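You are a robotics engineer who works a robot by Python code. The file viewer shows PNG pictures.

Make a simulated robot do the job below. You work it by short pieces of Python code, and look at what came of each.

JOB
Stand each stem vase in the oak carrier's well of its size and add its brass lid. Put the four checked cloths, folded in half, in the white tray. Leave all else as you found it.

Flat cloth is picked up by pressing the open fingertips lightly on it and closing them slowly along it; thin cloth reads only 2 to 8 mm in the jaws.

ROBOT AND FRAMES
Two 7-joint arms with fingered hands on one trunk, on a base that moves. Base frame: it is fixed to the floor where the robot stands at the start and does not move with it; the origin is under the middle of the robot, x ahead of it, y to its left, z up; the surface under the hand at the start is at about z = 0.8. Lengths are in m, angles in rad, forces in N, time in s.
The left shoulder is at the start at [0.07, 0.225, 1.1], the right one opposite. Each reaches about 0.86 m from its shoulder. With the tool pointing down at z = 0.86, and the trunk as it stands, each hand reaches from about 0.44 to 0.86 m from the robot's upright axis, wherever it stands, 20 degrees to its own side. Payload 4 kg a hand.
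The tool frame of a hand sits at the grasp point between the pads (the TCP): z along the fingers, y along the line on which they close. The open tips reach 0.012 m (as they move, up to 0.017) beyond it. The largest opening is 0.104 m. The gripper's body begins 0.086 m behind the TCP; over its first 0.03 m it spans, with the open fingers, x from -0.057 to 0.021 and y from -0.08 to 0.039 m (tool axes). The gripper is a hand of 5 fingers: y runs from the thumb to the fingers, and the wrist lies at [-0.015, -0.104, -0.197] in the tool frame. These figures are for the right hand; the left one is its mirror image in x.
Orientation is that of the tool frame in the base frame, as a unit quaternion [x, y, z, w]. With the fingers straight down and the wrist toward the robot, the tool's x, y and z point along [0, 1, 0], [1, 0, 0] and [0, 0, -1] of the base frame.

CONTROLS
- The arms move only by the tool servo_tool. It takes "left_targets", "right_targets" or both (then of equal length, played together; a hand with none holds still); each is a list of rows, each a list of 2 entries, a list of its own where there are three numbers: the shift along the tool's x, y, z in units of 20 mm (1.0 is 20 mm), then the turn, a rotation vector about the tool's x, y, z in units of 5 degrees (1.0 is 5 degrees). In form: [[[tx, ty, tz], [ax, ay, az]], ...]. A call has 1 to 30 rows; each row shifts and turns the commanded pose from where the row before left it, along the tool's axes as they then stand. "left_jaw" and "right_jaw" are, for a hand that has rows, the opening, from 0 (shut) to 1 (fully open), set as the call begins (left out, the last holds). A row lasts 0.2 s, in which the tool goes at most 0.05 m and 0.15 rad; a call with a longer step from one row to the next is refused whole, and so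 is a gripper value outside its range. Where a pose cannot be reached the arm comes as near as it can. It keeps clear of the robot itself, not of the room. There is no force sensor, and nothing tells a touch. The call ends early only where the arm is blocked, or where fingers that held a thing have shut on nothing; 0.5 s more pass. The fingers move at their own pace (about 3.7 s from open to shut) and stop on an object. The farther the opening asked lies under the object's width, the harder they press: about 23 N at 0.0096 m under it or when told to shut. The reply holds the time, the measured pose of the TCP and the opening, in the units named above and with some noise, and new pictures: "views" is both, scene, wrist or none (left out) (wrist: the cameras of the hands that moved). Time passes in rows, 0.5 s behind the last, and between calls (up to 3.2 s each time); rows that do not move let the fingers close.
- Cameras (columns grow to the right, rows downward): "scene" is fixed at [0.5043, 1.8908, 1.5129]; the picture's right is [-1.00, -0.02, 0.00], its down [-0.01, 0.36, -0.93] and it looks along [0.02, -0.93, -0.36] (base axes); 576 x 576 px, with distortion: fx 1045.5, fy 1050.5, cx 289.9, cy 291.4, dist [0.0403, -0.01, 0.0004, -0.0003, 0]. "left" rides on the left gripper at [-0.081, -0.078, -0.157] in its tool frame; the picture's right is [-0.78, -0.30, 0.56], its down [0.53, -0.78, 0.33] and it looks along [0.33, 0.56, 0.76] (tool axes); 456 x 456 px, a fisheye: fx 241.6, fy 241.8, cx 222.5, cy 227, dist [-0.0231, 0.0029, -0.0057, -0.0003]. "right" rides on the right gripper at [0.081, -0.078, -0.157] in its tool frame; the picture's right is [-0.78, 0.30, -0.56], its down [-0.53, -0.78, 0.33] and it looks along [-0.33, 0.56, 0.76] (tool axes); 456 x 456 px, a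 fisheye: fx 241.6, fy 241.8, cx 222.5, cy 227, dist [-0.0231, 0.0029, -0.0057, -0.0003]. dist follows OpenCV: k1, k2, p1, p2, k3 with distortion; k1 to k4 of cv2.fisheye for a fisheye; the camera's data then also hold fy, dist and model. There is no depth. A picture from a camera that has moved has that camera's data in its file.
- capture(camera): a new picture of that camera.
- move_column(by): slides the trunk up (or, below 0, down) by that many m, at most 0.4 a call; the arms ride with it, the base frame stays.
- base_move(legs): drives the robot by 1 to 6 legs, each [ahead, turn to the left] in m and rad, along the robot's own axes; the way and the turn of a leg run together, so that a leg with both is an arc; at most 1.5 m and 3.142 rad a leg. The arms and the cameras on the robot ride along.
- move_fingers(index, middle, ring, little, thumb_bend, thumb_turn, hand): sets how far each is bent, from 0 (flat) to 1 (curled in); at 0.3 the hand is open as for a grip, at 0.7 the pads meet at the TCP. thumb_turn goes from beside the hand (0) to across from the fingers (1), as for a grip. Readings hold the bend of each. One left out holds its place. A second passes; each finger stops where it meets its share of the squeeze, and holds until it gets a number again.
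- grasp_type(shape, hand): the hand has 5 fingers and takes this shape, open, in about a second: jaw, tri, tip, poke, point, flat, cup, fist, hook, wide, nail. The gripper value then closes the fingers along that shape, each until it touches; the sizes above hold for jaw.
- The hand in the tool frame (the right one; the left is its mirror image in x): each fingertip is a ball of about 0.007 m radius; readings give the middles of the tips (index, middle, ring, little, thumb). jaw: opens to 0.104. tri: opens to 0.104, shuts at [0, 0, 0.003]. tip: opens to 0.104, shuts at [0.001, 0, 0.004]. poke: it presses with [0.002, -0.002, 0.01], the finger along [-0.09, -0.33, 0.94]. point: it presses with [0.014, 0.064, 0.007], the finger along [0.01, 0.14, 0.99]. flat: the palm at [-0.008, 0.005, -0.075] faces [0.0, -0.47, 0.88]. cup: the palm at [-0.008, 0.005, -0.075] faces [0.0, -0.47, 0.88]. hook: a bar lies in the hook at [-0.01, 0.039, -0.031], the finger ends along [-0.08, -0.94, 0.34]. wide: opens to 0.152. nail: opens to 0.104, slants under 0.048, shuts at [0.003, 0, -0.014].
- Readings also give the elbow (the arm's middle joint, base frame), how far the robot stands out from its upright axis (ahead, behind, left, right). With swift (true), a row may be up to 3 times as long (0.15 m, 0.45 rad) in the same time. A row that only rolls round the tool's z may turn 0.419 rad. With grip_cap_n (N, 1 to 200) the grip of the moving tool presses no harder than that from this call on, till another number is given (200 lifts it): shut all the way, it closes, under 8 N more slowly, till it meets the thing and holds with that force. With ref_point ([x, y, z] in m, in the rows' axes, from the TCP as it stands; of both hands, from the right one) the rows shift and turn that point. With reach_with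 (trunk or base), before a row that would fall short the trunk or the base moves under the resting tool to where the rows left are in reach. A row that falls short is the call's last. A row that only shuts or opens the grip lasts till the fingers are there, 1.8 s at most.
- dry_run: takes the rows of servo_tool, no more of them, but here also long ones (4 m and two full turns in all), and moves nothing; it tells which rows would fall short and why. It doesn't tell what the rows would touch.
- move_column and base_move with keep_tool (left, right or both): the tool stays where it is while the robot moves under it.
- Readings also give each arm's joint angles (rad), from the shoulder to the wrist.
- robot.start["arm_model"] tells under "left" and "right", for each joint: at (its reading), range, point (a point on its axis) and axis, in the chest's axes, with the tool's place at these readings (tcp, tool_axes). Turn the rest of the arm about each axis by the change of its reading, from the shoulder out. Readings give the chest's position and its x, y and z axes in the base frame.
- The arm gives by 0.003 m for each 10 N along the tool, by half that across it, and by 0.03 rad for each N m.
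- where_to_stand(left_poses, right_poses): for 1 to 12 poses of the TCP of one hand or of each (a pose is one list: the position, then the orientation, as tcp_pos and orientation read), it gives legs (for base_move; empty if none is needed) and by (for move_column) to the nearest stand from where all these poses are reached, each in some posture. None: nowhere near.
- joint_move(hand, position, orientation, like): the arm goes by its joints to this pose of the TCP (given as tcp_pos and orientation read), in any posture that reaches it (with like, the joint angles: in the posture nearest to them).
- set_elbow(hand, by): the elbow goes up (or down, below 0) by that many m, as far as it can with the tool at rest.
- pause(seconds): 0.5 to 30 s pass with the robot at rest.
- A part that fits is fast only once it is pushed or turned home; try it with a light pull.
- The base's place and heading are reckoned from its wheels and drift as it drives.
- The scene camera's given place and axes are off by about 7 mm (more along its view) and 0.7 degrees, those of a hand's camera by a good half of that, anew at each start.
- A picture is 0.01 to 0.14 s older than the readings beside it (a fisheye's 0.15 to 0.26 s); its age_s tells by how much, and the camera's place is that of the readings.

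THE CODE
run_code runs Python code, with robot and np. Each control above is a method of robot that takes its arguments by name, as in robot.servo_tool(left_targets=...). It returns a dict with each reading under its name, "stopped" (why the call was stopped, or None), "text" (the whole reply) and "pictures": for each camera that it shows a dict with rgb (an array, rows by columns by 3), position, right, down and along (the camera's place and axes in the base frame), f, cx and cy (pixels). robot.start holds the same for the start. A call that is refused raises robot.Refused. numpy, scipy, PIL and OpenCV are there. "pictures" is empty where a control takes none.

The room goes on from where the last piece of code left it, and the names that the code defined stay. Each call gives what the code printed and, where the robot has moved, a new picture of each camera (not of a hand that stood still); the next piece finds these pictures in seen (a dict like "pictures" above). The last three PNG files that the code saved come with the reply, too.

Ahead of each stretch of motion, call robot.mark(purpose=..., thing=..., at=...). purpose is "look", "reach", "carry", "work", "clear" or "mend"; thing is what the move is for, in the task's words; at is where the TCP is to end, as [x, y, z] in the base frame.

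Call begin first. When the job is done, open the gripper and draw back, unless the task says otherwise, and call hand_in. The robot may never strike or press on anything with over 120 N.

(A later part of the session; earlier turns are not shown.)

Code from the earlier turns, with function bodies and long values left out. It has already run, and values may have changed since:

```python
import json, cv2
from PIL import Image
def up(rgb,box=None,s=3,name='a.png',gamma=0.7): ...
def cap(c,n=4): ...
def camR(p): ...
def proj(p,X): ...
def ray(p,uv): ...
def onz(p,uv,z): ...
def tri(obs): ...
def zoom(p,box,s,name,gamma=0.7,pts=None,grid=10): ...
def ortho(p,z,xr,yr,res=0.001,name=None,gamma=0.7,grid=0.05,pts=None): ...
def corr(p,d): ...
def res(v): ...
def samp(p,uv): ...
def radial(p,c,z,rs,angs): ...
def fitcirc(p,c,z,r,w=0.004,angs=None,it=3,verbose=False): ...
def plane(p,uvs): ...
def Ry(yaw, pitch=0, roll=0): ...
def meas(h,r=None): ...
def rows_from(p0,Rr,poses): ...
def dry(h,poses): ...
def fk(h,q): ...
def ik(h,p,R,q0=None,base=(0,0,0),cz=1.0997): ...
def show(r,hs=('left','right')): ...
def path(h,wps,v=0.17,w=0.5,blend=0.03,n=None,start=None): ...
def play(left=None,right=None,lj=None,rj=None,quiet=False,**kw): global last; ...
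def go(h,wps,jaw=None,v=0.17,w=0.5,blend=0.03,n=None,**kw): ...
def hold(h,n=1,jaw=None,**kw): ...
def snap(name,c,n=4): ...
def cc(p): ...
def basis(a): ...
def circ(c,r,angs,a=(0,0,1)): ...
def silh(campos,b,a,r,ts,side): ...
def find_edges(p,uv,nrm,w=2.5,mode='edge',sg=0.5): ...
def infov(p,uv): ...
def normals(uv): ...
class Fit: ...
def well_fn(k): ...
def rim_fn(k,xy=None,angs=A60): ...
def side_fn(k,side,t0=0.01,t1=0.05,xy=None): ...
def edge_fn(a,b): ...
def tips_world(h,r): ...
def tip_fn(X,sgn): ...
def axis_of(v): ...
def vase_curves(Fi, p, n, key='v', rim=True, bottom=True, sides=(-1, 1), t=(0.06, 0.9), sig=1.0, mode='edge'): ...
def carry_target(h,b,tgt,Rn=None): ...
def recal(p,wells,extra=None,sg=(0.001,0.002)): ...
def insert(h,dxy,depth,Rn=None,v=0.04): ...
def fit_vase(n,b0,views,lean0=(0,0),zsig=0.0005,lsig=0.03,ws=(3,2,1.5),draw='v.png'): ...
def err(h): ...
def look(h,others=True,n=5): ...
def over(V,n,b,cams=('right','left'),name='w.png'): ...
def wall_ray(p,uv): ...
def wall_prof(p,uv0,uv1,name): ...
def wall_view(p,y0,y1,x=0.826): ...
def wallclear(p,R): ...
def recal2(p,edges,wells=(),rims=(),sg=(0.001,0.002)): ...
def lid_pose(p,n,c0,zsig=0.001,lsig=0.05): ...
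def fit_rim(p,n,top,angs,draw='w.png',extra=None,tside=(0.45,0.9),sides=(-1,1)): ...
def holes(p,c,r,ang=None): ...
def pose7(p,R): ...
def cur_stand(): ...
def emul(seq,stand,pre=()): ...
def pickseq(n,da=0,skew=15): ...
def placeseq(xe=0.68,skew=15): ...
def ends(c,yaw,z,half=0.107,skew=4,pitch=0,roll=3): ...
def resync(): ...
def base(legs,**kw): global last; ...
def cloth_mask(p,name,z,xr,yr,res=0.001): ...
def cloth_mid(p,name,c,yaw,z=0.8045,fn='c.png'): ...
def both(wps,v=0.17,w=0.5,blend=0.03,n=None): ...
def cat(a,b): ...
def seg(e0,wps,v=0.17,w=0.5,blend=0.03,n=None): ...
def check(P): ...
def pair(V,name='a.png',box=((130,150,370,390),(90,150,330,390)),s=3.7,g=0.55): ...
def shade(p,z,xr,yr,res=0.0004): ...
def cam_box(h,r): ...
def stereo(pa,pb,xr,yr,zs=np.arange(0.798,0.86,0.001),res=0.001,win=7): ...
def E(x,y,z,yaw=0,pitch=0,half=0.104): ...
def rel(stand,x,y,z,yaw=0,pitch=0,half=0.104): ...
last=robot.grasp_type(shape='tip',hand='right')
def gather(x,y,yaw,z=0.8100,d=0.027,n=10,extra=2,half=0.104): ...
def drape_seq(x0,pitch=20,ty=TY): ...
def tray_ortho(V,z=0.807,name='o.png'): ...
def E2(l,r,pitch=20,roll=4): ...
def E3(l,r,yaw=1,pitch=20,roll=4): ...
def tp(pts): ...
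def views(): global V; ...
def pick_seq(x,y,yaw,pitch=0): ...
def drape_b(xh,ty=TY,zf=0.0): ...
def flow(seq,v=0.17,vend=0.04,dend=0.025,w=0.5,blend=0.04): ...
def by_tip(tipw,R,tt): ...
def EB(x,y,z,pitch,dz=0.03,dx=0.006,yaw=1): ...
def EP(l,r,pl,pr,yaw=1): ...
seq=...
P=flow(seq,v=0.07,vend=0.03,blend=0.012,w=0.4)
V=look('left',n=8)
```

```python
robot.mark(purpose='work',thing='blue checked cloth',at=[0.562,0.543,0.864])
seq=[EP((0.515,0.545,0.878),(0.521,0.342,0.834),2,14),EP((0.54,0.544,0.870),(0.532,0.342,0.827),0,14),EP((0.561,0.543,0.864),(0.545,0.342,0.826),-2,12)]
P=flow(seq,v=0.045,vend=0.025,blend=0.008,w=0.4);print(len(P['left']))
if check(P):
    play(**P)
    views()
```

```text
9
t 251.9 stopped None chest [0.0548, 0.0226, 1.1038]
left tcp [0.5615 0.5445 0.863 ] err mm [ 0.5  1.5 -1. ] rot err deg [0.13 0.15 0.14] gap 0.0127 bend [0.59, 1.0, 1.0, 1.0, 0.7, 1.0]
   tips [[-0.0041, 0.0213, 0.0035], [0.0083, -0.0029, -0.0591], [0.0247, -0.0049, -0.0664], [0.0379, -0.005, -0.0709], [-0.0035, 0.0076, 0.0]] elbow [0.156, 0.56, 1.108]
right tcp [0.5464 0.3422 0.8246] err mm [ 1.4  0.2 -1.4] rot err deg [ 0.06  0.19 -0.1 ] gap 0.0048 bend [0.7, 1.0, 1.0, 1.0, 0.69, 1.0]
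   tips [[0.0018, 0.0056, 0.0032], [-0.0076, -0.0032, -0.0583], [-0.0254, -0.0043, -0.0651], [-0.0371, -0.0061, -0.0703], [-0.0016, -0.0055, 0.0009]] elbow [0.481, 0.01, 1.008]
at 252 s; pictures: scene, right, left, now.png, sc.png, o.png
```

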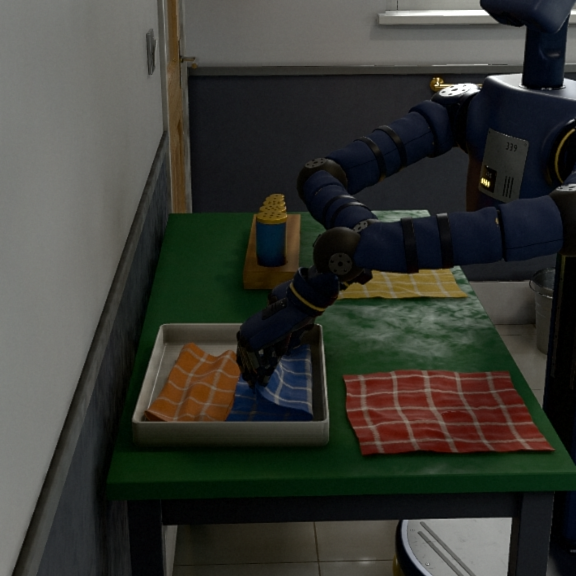

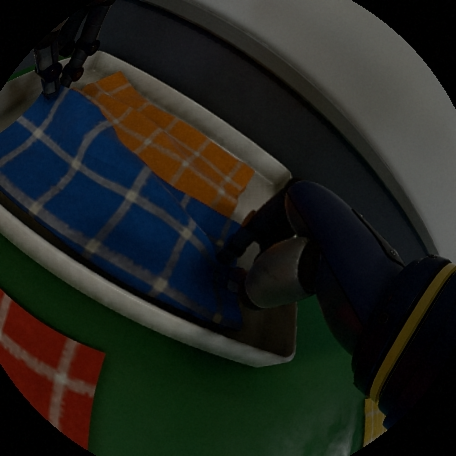

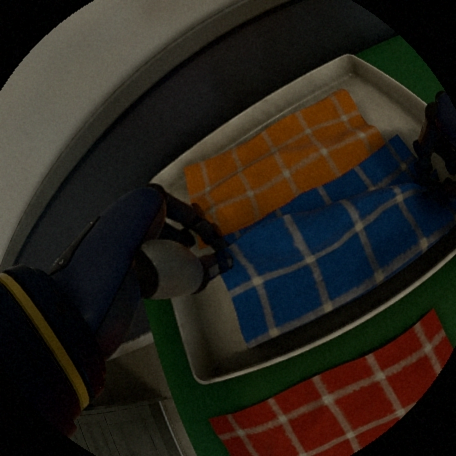

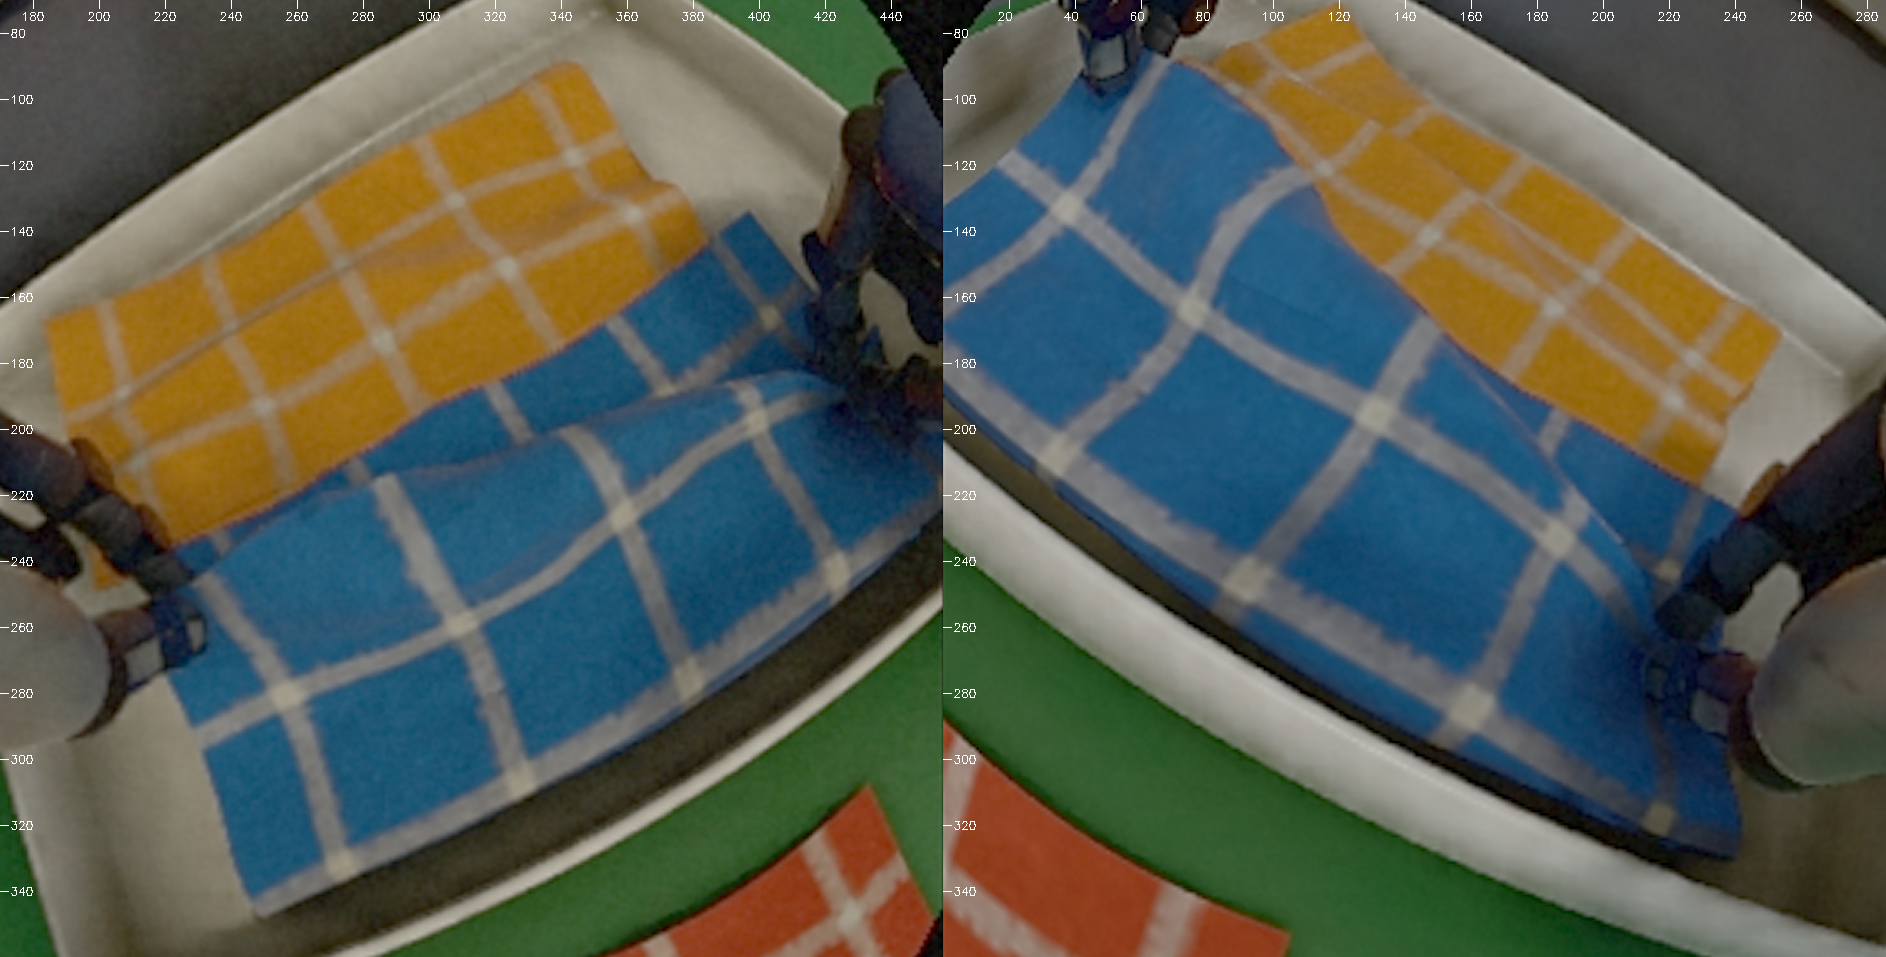

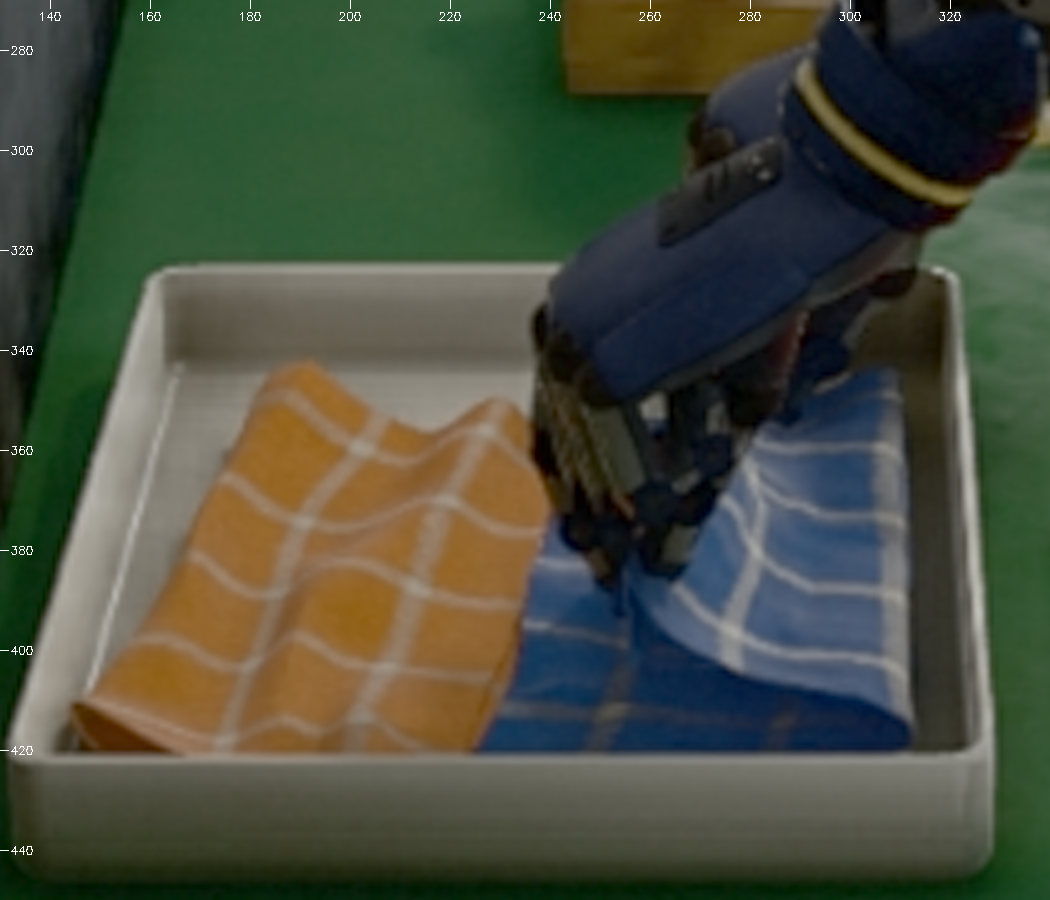

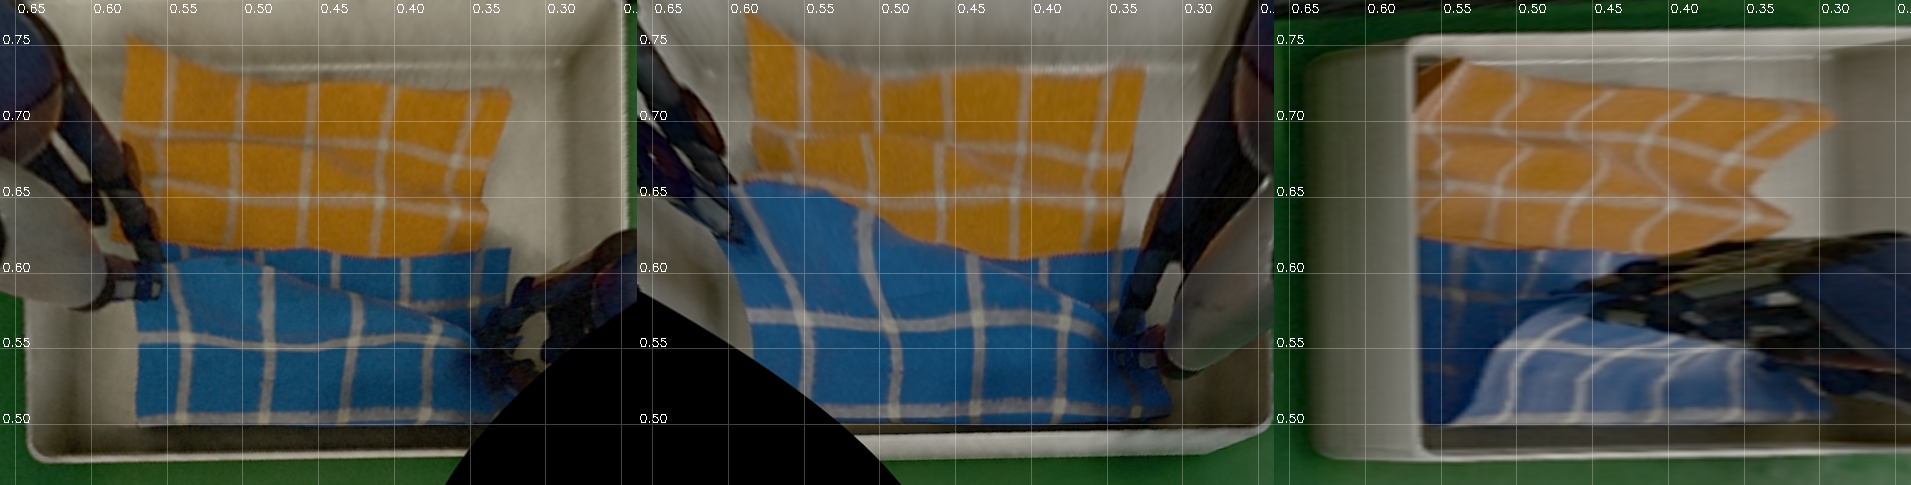

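```python
robot.mark(purpose='mend',thing='blue checked cloth',at=[0.558,0.342,0.886])
seq=[EP((0.545,0.545,0.90),(0.560,0.342,0.886),8,22)]
P=flow(seq,v=0.07,vend=0.03);print(len(P['left']))
if check(P):
    play(**P)
    views()
    zoom(V['scene'],(215,290,335,420),8,'sc.png',0.4,grid=10)
```

```text
6
t 253.7 stopped None chest [0.0545, 0.0227, 1.1041]
left tcp [0.5453 0.5463 0.8986] err mm [ 0.3  1.3 -1.4] rot err deg [-0.07  0.17  0.24] gap 0.0127 bend [0.59, 1.0, 1.0, 1.0, 0.7, 1.0]
   tips [[-0.0042, 0.0221, 0.0043], [0.0083, -0.0029, -0.0591], [0.0247, -0.0049, -0.0664], [0.0379, -0.005, -0.0709], [-0.0035, 0.0076, 0.0]] elbow [0.106, 0.577, 1.112]
right tcp [0.5614 0.3418 0.8847] err mm [ 1.4 -0.2 -1.3] rot err deg [-0.06  0.1  -0.05] gap 0.0048 bend [0.7, 1.0, 1.0, 1.0, 0.69, 1.0]
   tips [[0.0018, 0.0056, 0.0032], [-0.0076, -0.0032, -0.0583], [-0.0254, -0.0043, -0.0651], [-0.0371, -0.0061, -0.0703], [-0.0016, -0.0055, 0.0009]] elbow [0.488, 0.015, 1.04]
at 254 s; pictures: scene, right, left, now.png, o.png, sc.png
```

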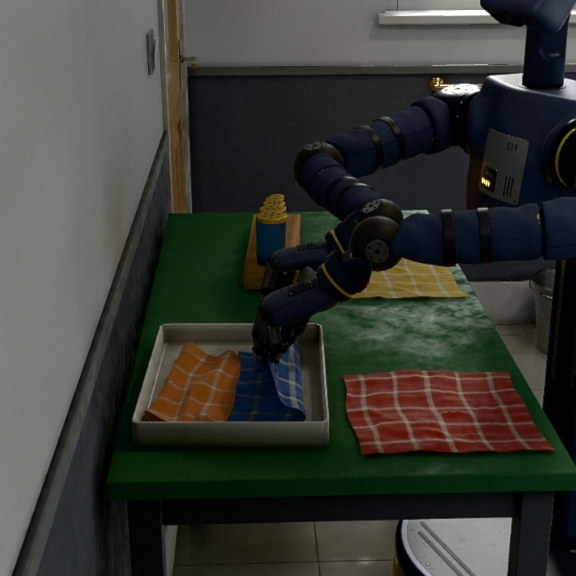

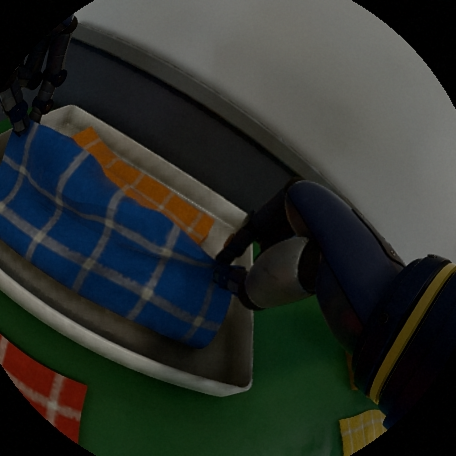

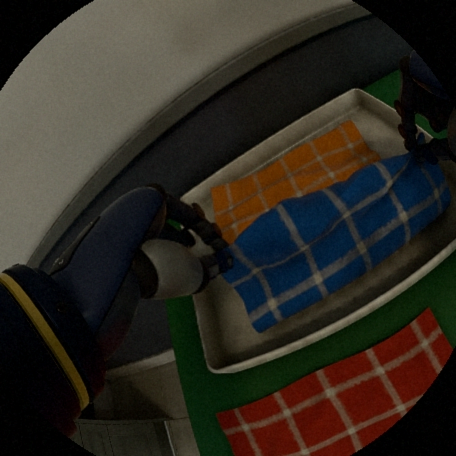

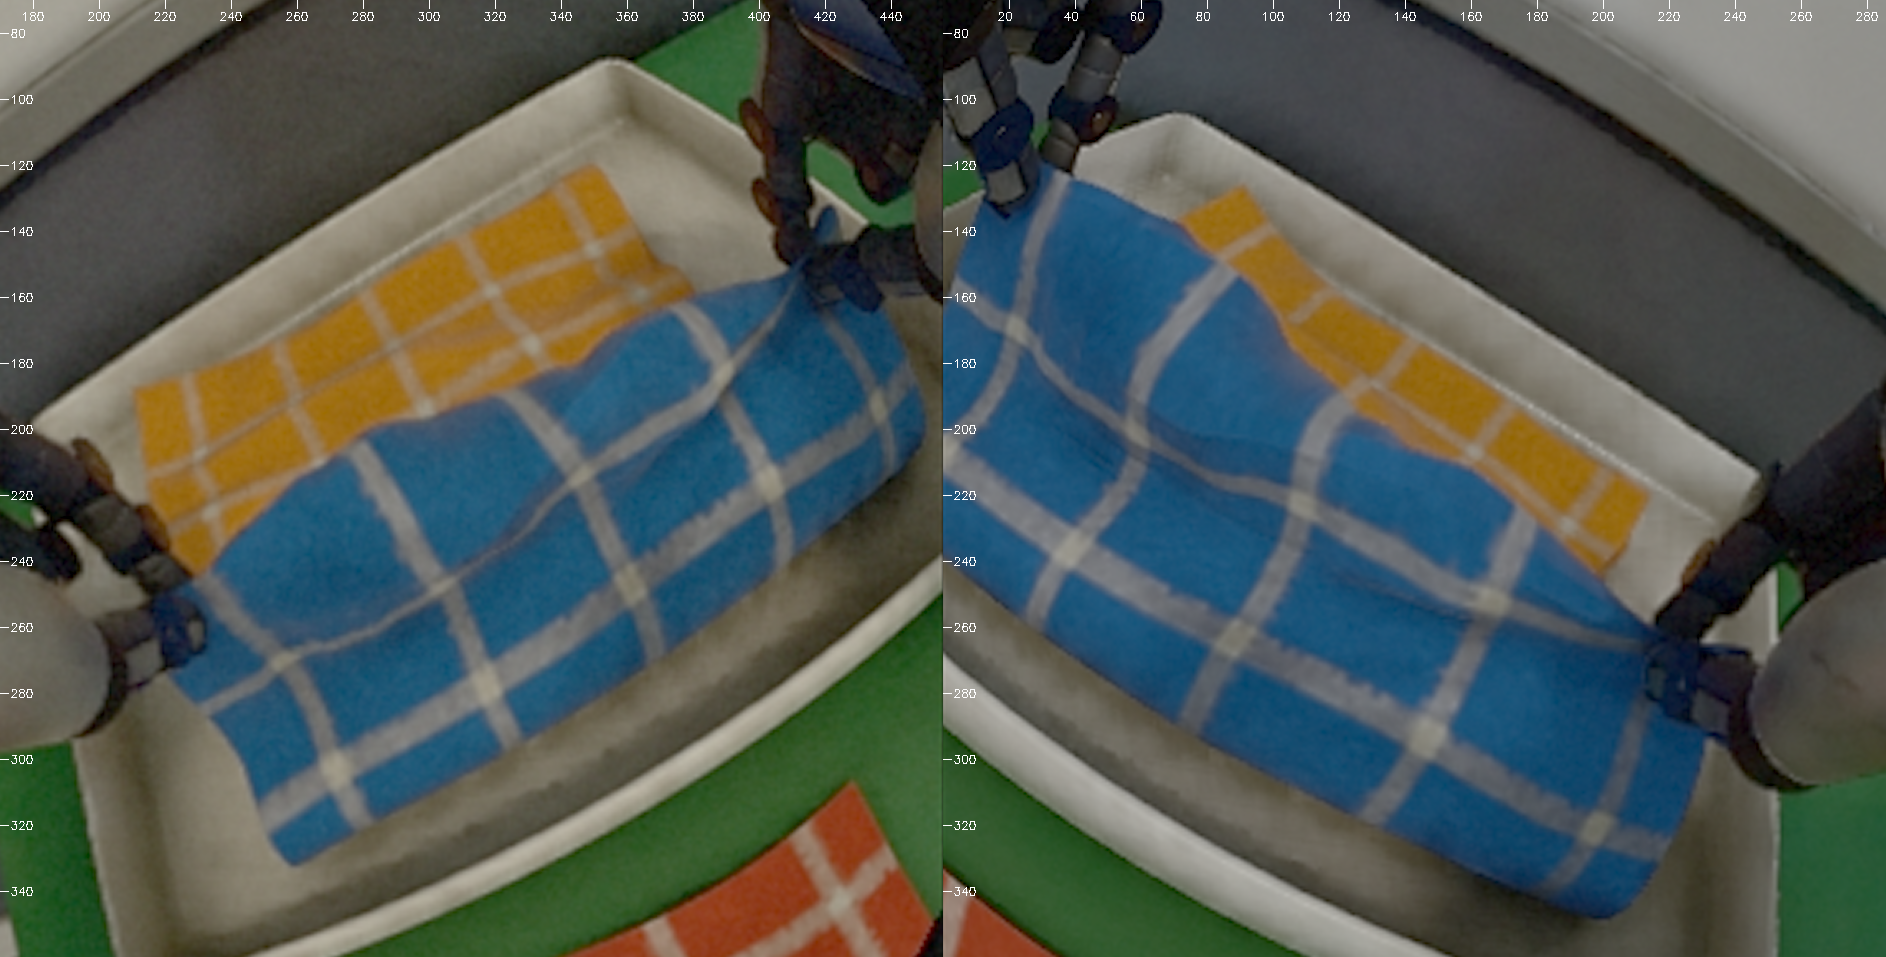

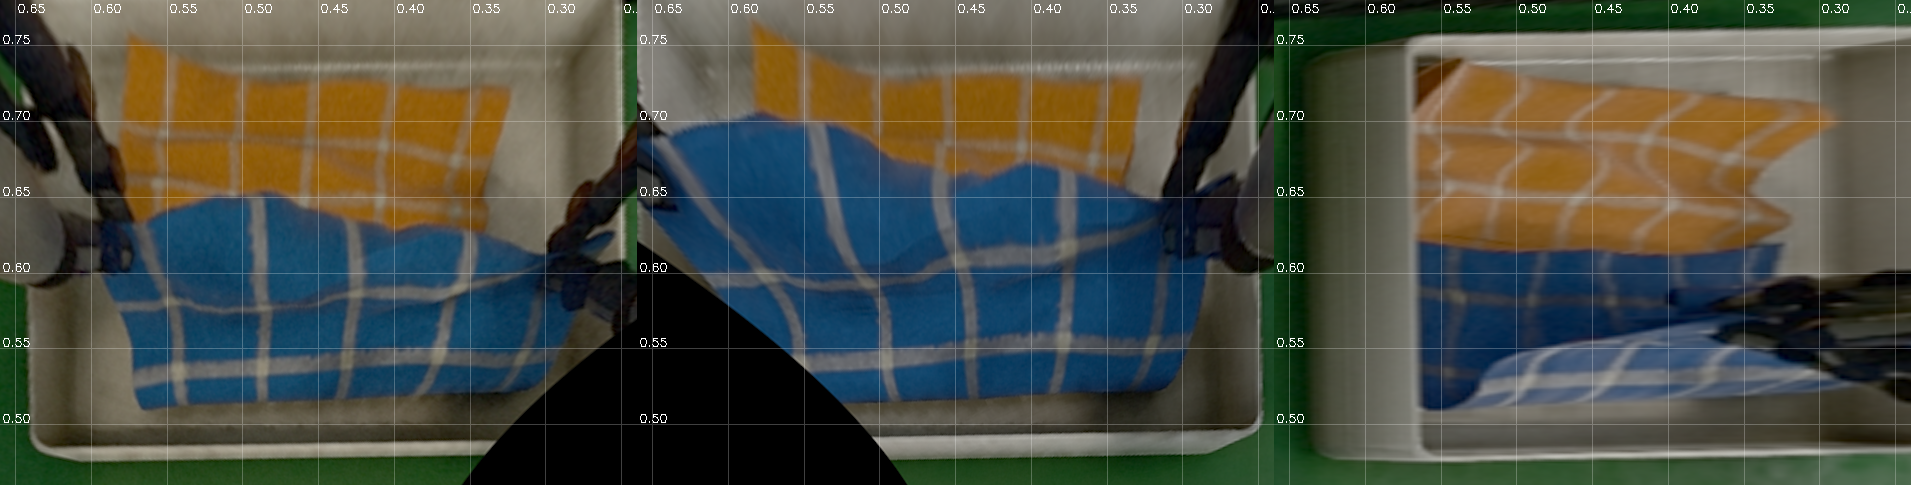

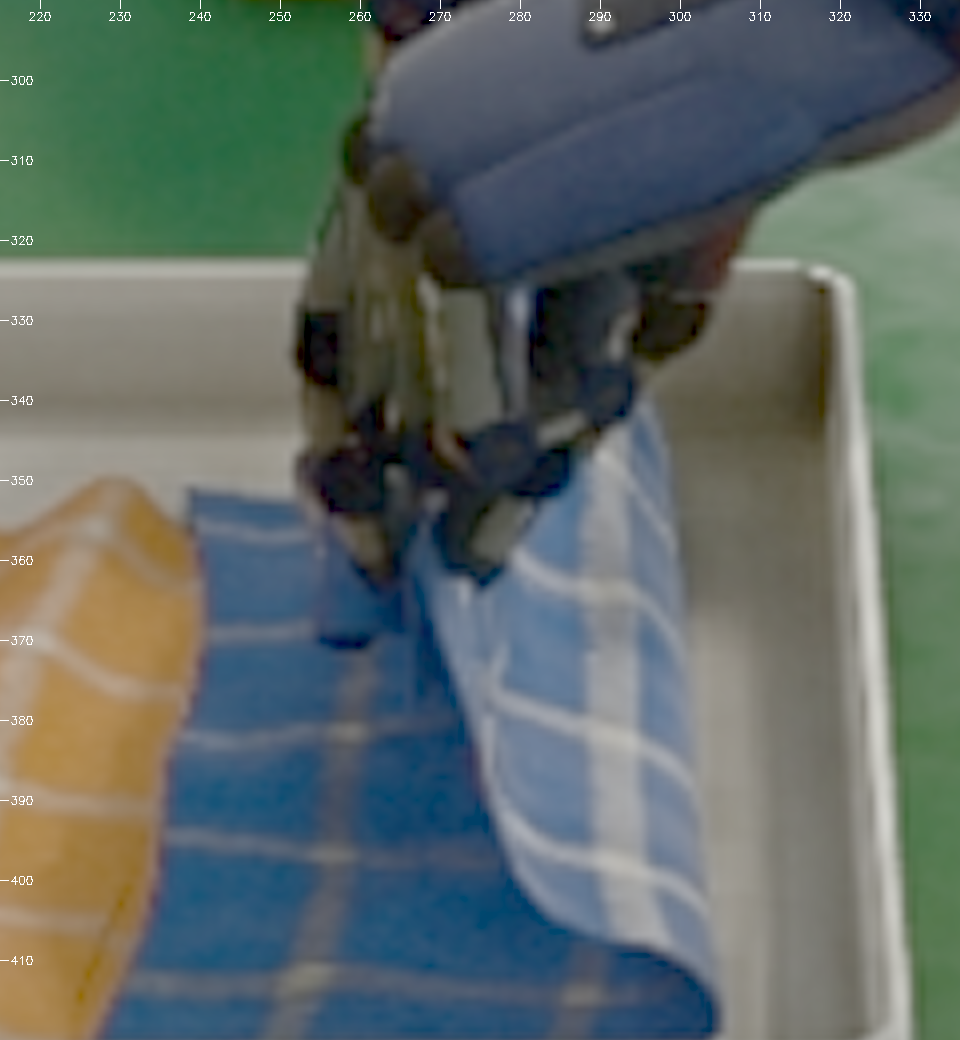

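```python
def PP(l,r,pl,pr,yaw=1):
    o={}
    for h,p,pt,ro in(('left',l,pl,-4),('right',r,pr,4)):
        R=Ry(yaw,pt,ro);ft=np.array(last[h+'_fingertips']);m=(ft[0]+ft[4])/2
        o[h]=(np.array(p,float)-R@m,R)
    return o
def pinch(h):
    p,R=meas(h);ft=np.array(last[h+'_fingertips']);return p+R@((ft[0]+ft[4])/2)
print(pinch('left'),pinch('right'))
seq=[PP((0.553,0.543,0.892),(0.545,0.342,0.880),48,48)]
P=flow(seq,v=0.08,w=0.5,vend=0.04);print(len(P['left']))
if check(P):
    play(**P)
    views()
    zoom(V['scene'],(215,290,335,420),8,'sc.png',0.4,grid=10)
```

```text
[0.5604 0.5426 0.8988] [0.5622 0.3421 0.8828]
9
t 256.4 stopped None chest [0.0545, 0.0227, 1.1038]
left tcp [0.5414 0.5483 0.8808] err mm [-0.2  1.5 -1.4] rot err deg [0.1 0.3 0.2] gap 0.0127 bend [0.59, 1.0, 1.0, 1.0, 0.7, 1.0]
   tips [[-0.0036, 0.0213, 0.0039], [0.0083, -0.0029, -0.0591], [0.0247, -0.0049, -0.0664], [0.0379, -0.005, -0.0709], [-0.0035, 0.0076, 0.0]] elbow [0.018, 0.562, 0.977]
right tcp [0.5449 0.3419 0.8797] err mm [ 1.4  0.2 -1.6] rot err deg [-0.28  0.02  0.2 ] gap 0.0046 bend [0.71, 1.0, 1.0, 1.0, 0.69, 1.0]
   tips [[0.0018, 0.0056, 0.0032], [-0.0076, -0.0032, -0.0583], [-0.0254, -0.0043, -0.0651], [-0.0371, -0.0061, -0.0703], [-0.0016, -0.0055, 0.0009]] elbow [0.459, 0.032, 0.99]
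at 256 s; pictures: scene, right, left, now.png, o.png, sc.png
```

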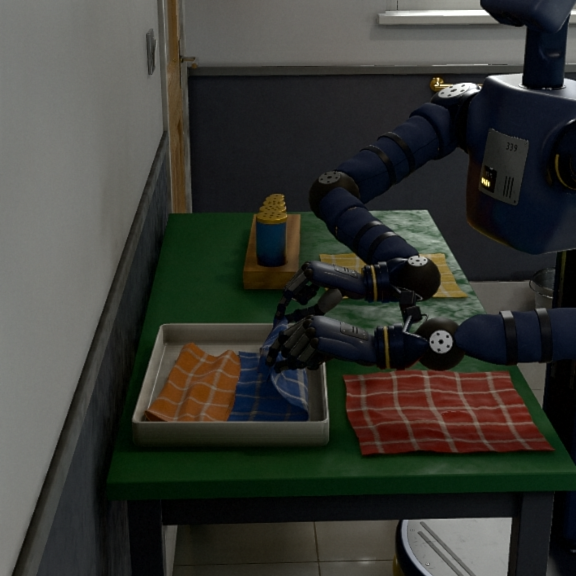

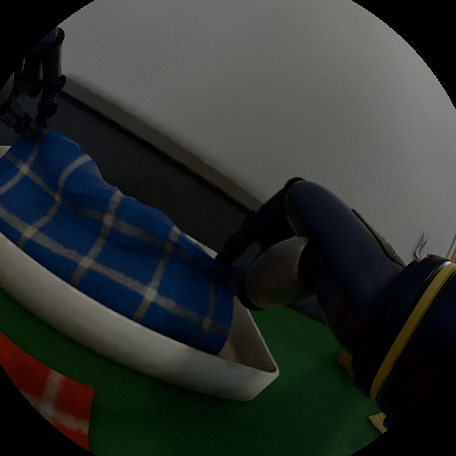

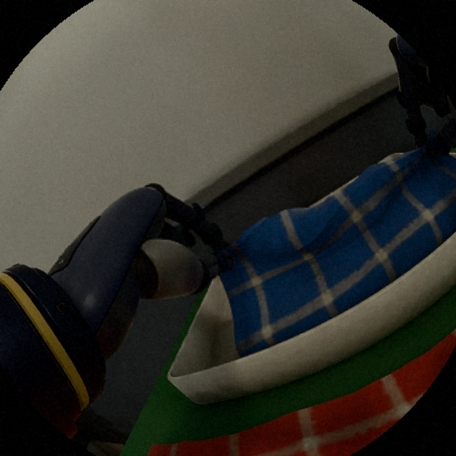

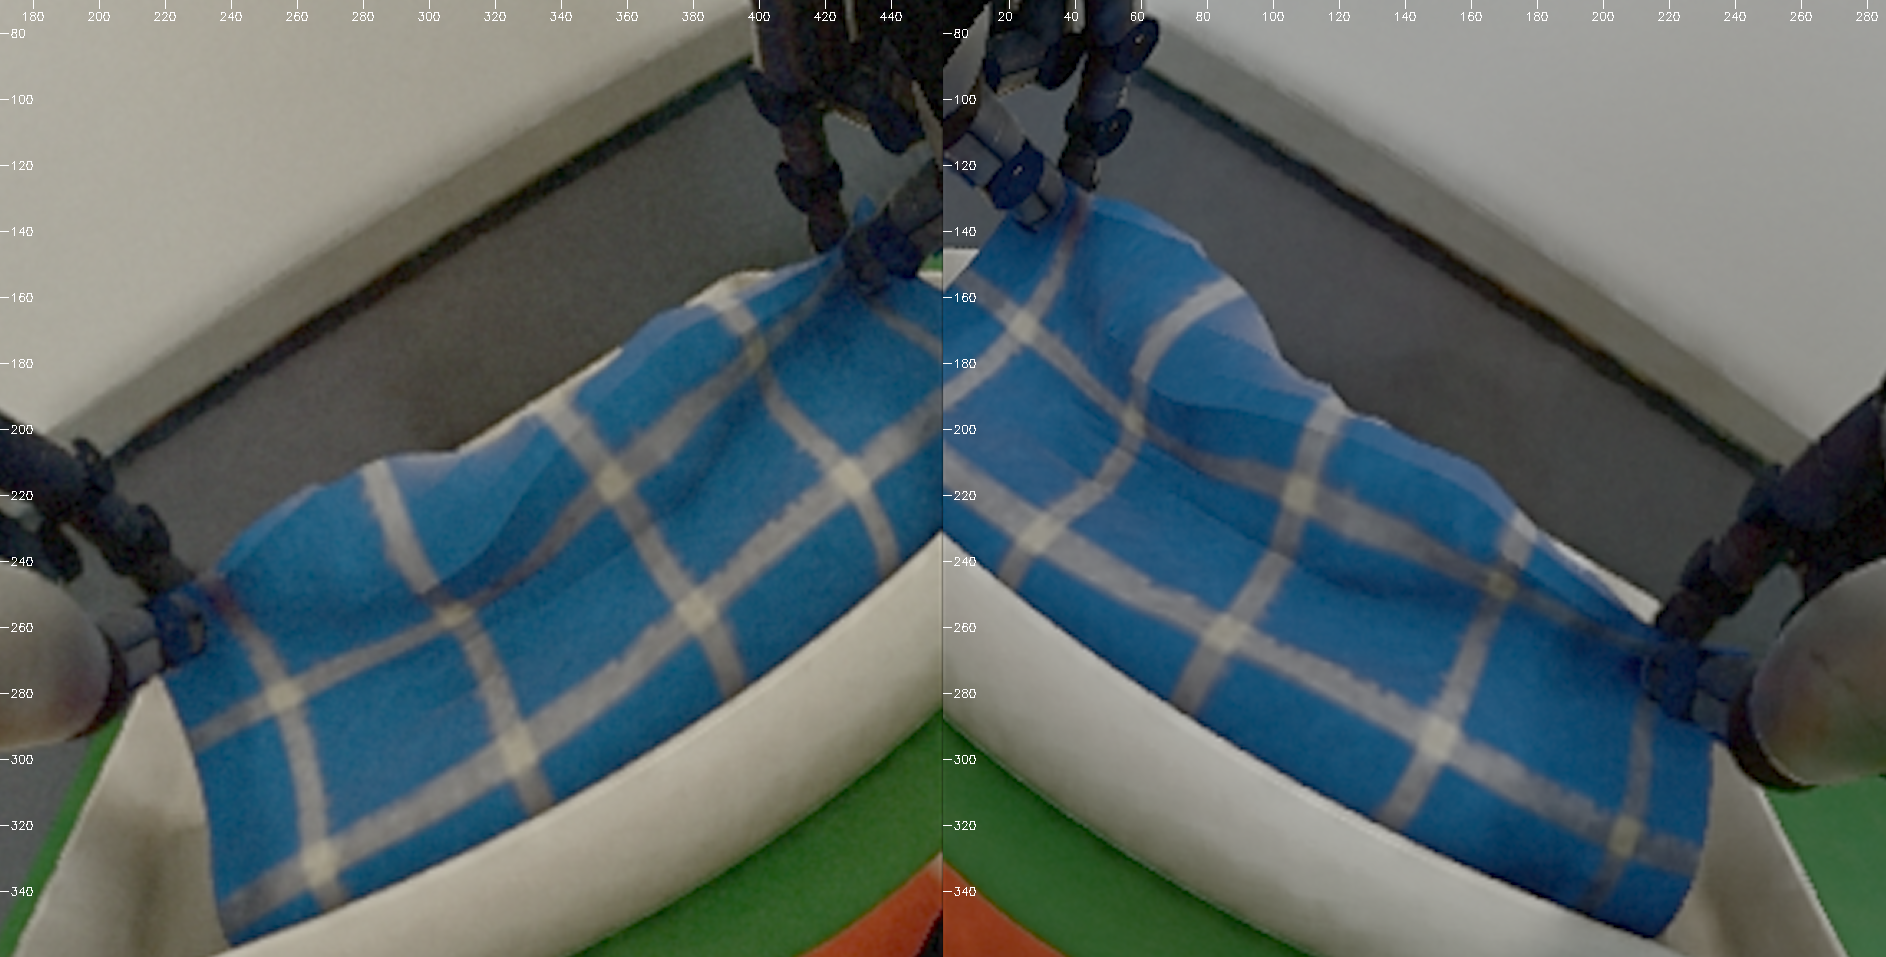

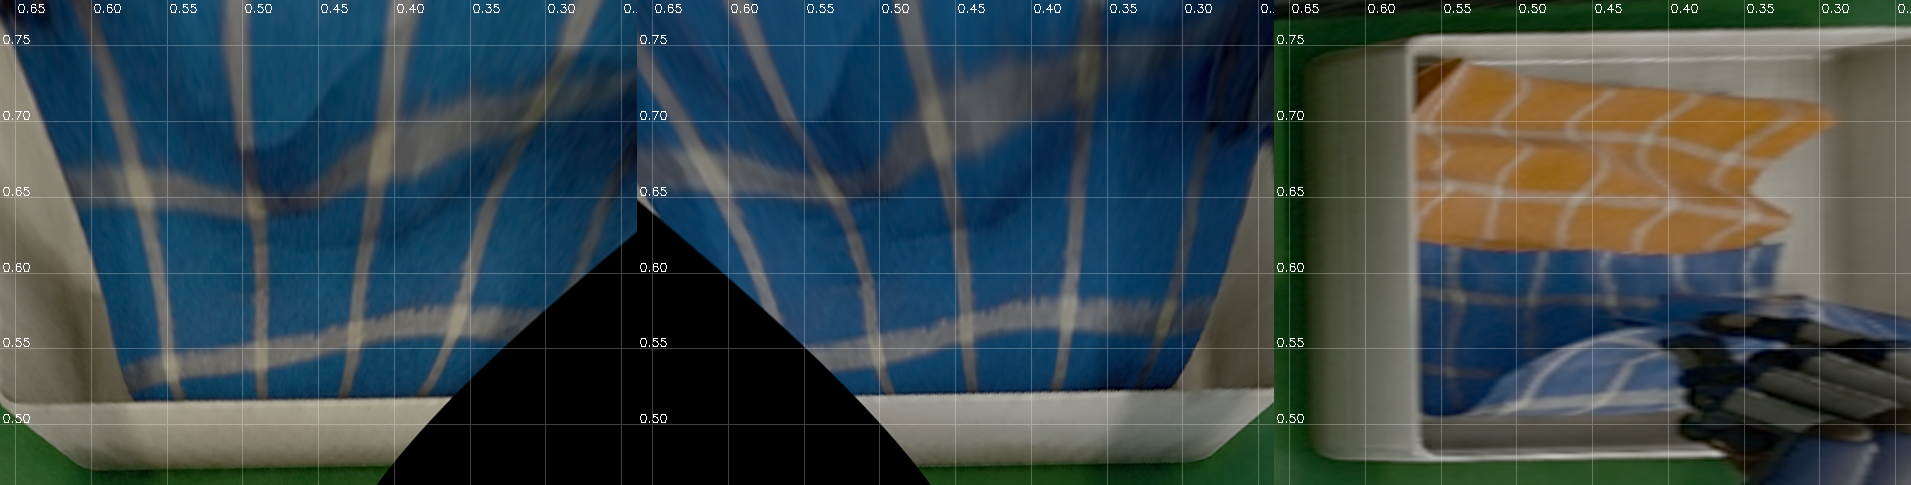

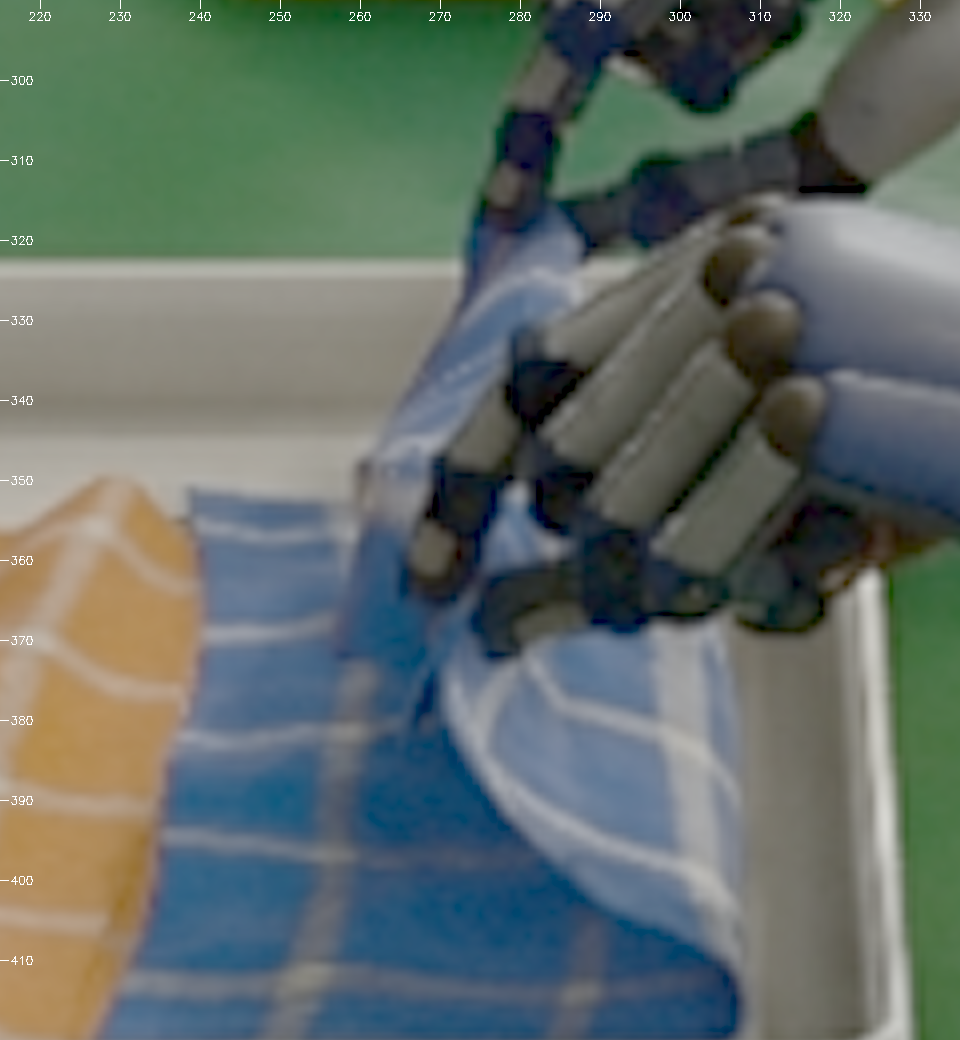

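```python
import time
def strip_sim(X0,pin_idx,traj,T,c,mu_c,mu_f,release,dt=2e-4,walls=(0.485,0.745),z0=0.806,th=0.003,damp=2.0,rec=0.1,V0=None,crease=True):
    """X0 (S,N,2); traj(t)->(S,2) pinch position; release (S,) time"""
    X=X0.copy();S,N,_=X.shape;l=0.263/(N-1);m=l;V=np.zeros_like(X) if V0 is None else V0.copy()
    B=(9.81*np.asarray(c)**3*np.ones(S))[:,None];mu_c=(np.asarray(mu_c)*np.ones(S));mu_f=(np.asarray(mu_f)*np.ones(S))[:,None]
    ks=400/l;kc=2500.;ar=np.arange(S);out=[];ii,jj=np.meshgrid(np.arange(N),np.arange(N-1),indexing='ij');far=(np.abs(ii-jj-0.5)>2)
    for st in range(int(T/dt)):
        t=st*dt;F=np.zeros_like(X);F[...,1]-=9.81*m
        d=X[:,1:]-X[:,:-1];L=np.linalg.norm(d,axis=2);u=d/L[...,None];dv=V[:,1:]-V[:,:-1]
        f=(ks*(L-l)+3*(dv*u).sum(2))[...,None]*u;F[:,:-1]+=f;F[:,1:]-=f
        nrm=np.stack([-u[...,1],u[...,0]],2);th_=np.arctan2(u[:,:-1,0]*u[:,1:,1]-u[:,:-1,1]*u[:,1:,0],(u[:,:-1]*u[:,1:]).sum(2))
        om=(dv*nrm).sum(2)/L;held=t<release
        M=B/l*(th_+0.004*(om[:,1:]-om[:,:-1]))
        if crease:
            k=pin_idx-1;M[ar,k]+=held*(B[:,0]/l)*8*(th_[ar,k]-SG*2.5)
        g=np.zeros((S,N-1));g[:,1:]-=M;g[:,:-1]+=M;f=(g/L)[...,None]*nrm;F[:,1:]+=f;F[:,:-1]-=f
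        pen=np.maximum(z0-X[...,1],0);Fn=np.maximum(kc*pen-(pen>0)*4*V[...,1],0);F[...,1]+=Fn
        F[...,0]-=np.clip(25*V[...,0],-mu_f*Fn,mu_f*Fn)
        low=X[...,1]<0.842
        F[...,0]+=kc*low*(np.clip(walls[0]-X[...,0],0,0.004)*(X[...,0]>walls[0]-0.006)-np.clip(X[...,0]-walls[1],0,0.004))
        if st%25==0:
            mid=(X[:,1:]+X[:,:-1])/2;D=np.linalg.norm(X[:,:,None]-mid[:,None],axis=3);s_,i_,j_=np.nonzero((D<0.013)&far)
        if len(s_):
            a=X[s_,j_];e=d[s_,j_];p=X[s_,i_];tt=np.clip(((p-a)*e).sum(1)/(e*e).sum(1),0,1);r=p-a-tt[:,None]*e;rn=np.linalg.norm(r,axis=1)+1e-9
            q=rn<th
            if q.any():
                s2,i2,j2,t2=s_[q],i_[q],j_[q],tt[q][:,None];n=r[q]/rn[q][:,None];rv=V[s2,i2]-(1-t2)*V[s2,j2]-t2*V[s2,j2+1]
                fn=np.maximum(0.5*kc*(th-rn[q])-1.5*(rv*n).sum(1),0);tg=np.stack([-n[:,1],n[:,0]],1);ft=-np.clip(8*(rv*tg).sum(1),-mu_c[s2]*fn,mu_c[s2]*fn)
                ff=fn[:,None]*n+ft[:,None]*tg;np.add.at(F,(s2,i2),ff);np.add.at(F,(s2,j2),-(1-t2)*ff);np.add.at(F,(s2,j2+1),-t2*ff)
        V+=dt*(F/m-damp*V)
        if held.any():
            tp_=traj(t+dt);hi=ar[held];V[hi,pin_idx[held]]=(tp_[held]-X[hi,pin_idx[held]])/dt
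        X+=dt*V
        if st%int(rec/dt)==0: out.append(X.copy())
    out.append(X.copy());return np.array(out)
def mk_traj(W):
    """W: list per scenario of (t,x,z) rows"""
    ts=np.arange(0,12,0.002);A=np.array([[np.interp(ts,np.array(w)[:,0],np.array(w)[:,k]) for k in(1,2)] for w in W])
    ker=np.hanning(101);ker/=ker.sum();A=np.array([[np.convolve(np.r_[[a[0]]*100,a],ker,'valid') for a in b] for b in A])
    def f(t):
        i=t/0.002;k=int(i);return A[:,:,k]+(i-k)*(A[:,:,k+1]-A[:,:,k])
    return f
def init_hang(pi,x,N=27,hem=0.617):
    # node 0 = hem, lying toward +x ; pinch node pi ; flap hangs on the +x side
    l=0.263/(N-1);ang=np.zeros(N-1);ang[:5]=np.pi;ang[5]=2.6;ang[6]=2.05;ang[7:pi]=np.pi/2;ang[pi:]=np.pi/2-2.6
    P=np.r_[[[hem,0.806]],np.array([hem,0.806])+np.cumsum(l*np.stack([np.cos(ang),np.sin(ang)],1),0)];return P
SG=-1
def draw(outs,labels,name,cols=6,xr=(0.47,0.70),zr=(0.80,0.93),s=1350):
    w,h=int((xr[1]-xr[0])*s),int((zr[1]-zr[0])*s);rows=(len(labels)+cols-1)//cols;im=np.full((rows*h,cols*w,3),255,np.uint8)
    for k,lb in enumerate(labels):
        ox,oy=(k%cols)*w,(k//cols)*h;cv2.rectangle(im,(ox,oy),(ox+w,oy+h),(200,200,200),1)
        for X,col in zip(outs,[(255,170,170),(120,200,120),(0,0,200)][-len(outs):]):
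            pts=np.stack([ox+(X[k,:,0]-xr[0])*s,oy+(zr[1]-X[k,:,1])*s],1).astype(np.int32);cv2.polylines(im,[pts],False,col,1,cv2.LINE_AA)
        cv2.putText(im,lb,(ox+3,oy+12),0,0.4,(0,0,0),1)
    Image.fromarray(im).save(name)
W=[];lab=[];C=[];MU=[];PI=[];X0=[]
for pi,xz in[(23,(0.573,0.868)),(20,(0.54,0.88)),(20,(0.53,0.90))]:
  for c in(0.012,0.016,0.021):
    for mu in(0.5,1.0):
        P0=init_hang(pi,0);p=P0[pi];zl=0.806+(pi*0.0101-0.118)-0.008
        W.append([(0,*p),(0.2,*p),(1.0,0.505,zl),(1.6,*xz),(9,*xz)]);lab.append('f%d c%.0f mu%.1f %s'%((26-pi)*10,c*1000,mu,xz));C.append(c);MU.append(mu);PI.append(pi);X0.append(P0)
t0=time.time();o=strip_sim(np.array(X0),np.array(PI),mk_traj(W),3.0,np.array(C),np.array(MU),0.6,np.full(len(W),2.2));print(time.time()-t0)
draw([o[21],o[-1]],lab,'sim.png')
```

```text
3.393052101135254
at 256 s; pictures: sim.png
```

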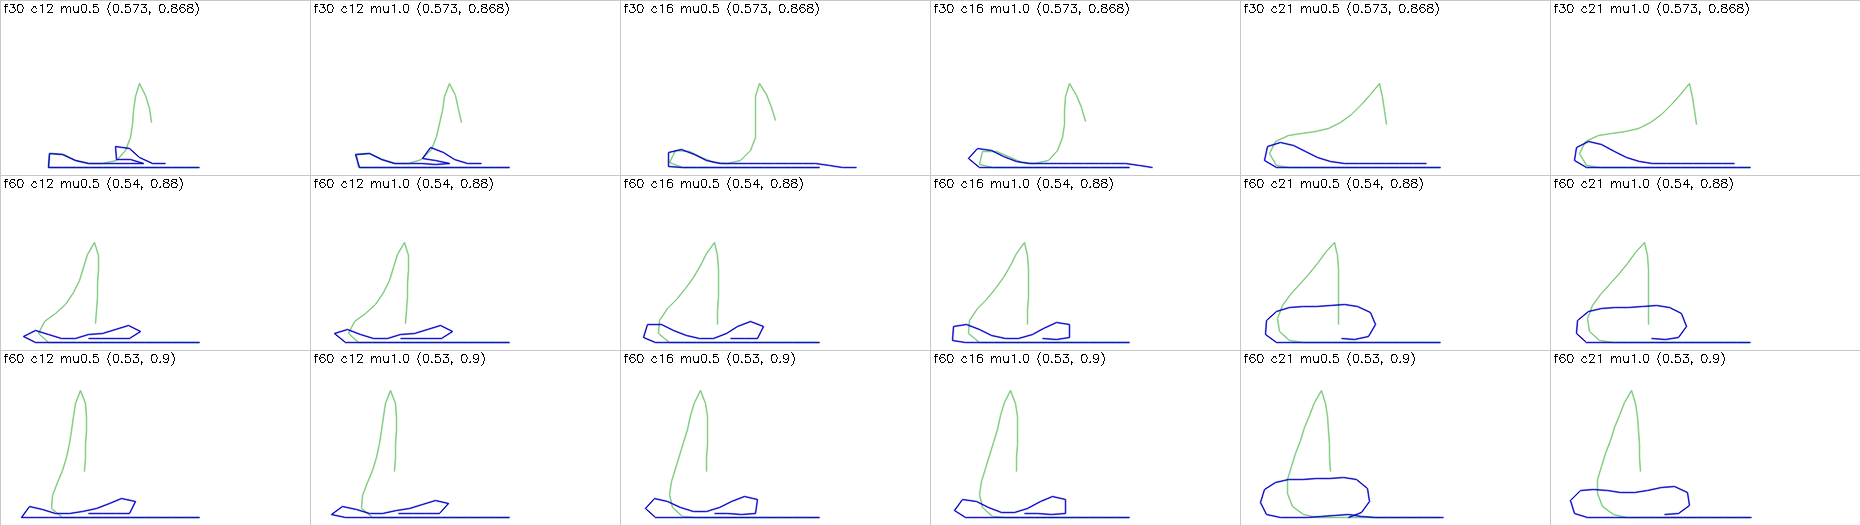

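```python
def run_plans(plans,cs=(0.017,0.019,0.022),mus=(0.5,1.1),pi=20,pre=None,muf=0.6,snapi=(2,),name='sim.png',hem=0.617):
    W=[];lab=[];C=[];MU=[];X0=[];REL=[];TS=[]
    for nm,pl in plans.items():
        for c in cs:
            for mu in mus:
                P0=init_hang(pi,0,hem=hem);p=P0[pi];zl=0.806+(pi*0.0101-0.118)-0.008
                w=[(0,*p),(0.2,*p),(1.0,hem-0.112,zl)]+(pre or [(1.6,0.545,0.88)]);ts=[]
                for q in pl:
                    w.append((w[-1][0]+np.hypot(q[0]-w[-1][1],q[1]-w[-1][2])/0.06,*q));ts.append(w[-1][0])
                REL.append(w[-1][0]+0.6);TS.append([ts[min(i,len(ts)-1)]+0.1 for i in snapi]+[REL[-1]-0.1]);w.append((11,*w[-1][1:]))
                W.append(w);lab.append('%s c%.0f mu%.1f'%(nm,c*1000,mu));C.append(c);MU.append(mu);X0.append(P0)
    o=strip_sim(np.array(X0),np.full(len(W),pi),mk_traj(W),max(REL)+0.9,np.array(C),np.array(MU),muf,np.array(REL),rec=0.05)
    TS=np.array(TS);outs=[np.array([o[int(TS[k,j]/0.05),k] for k in range(len(W))]) for j in range(TS.shape[1])]+[o[-1]]
    draw(outs,lab,name,cols=len(cs)*len(mus));return o
arc=[(0.545,0.862),(0.525,0.843),(0.518,0.826)]
plans={'A':[(0.58,0.878),(0.565,0.871)]+arc+[(0.556,0.824)],
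'B':[(0.60,0.878),(0.58,0.868),(0.55,0.852),(0.528,0.838),(0.518,0.826),(0.556,0.824)],
'C':[(0.615,0.876),(0.595,0.868),(0.575,0.855),(0.56,0.84),(0.555,0.826)],
'D':[(0.58,0.878),(0.565,0.871)]+arc,
'E':[(0.60,0.878),(0.58,0.868),(0.56,0.853),(0.545,0.838),(0.54,0.826)],
'F':[(0.59,0.878),(0.57,0.868),(0.54,0.852),(0.525,0.835),(0.525,0.822),(0.556,0.820)]}
o=run_plans(plans,snapi=(4,))
```

```text
at 256 s; pictures: sim.png
```

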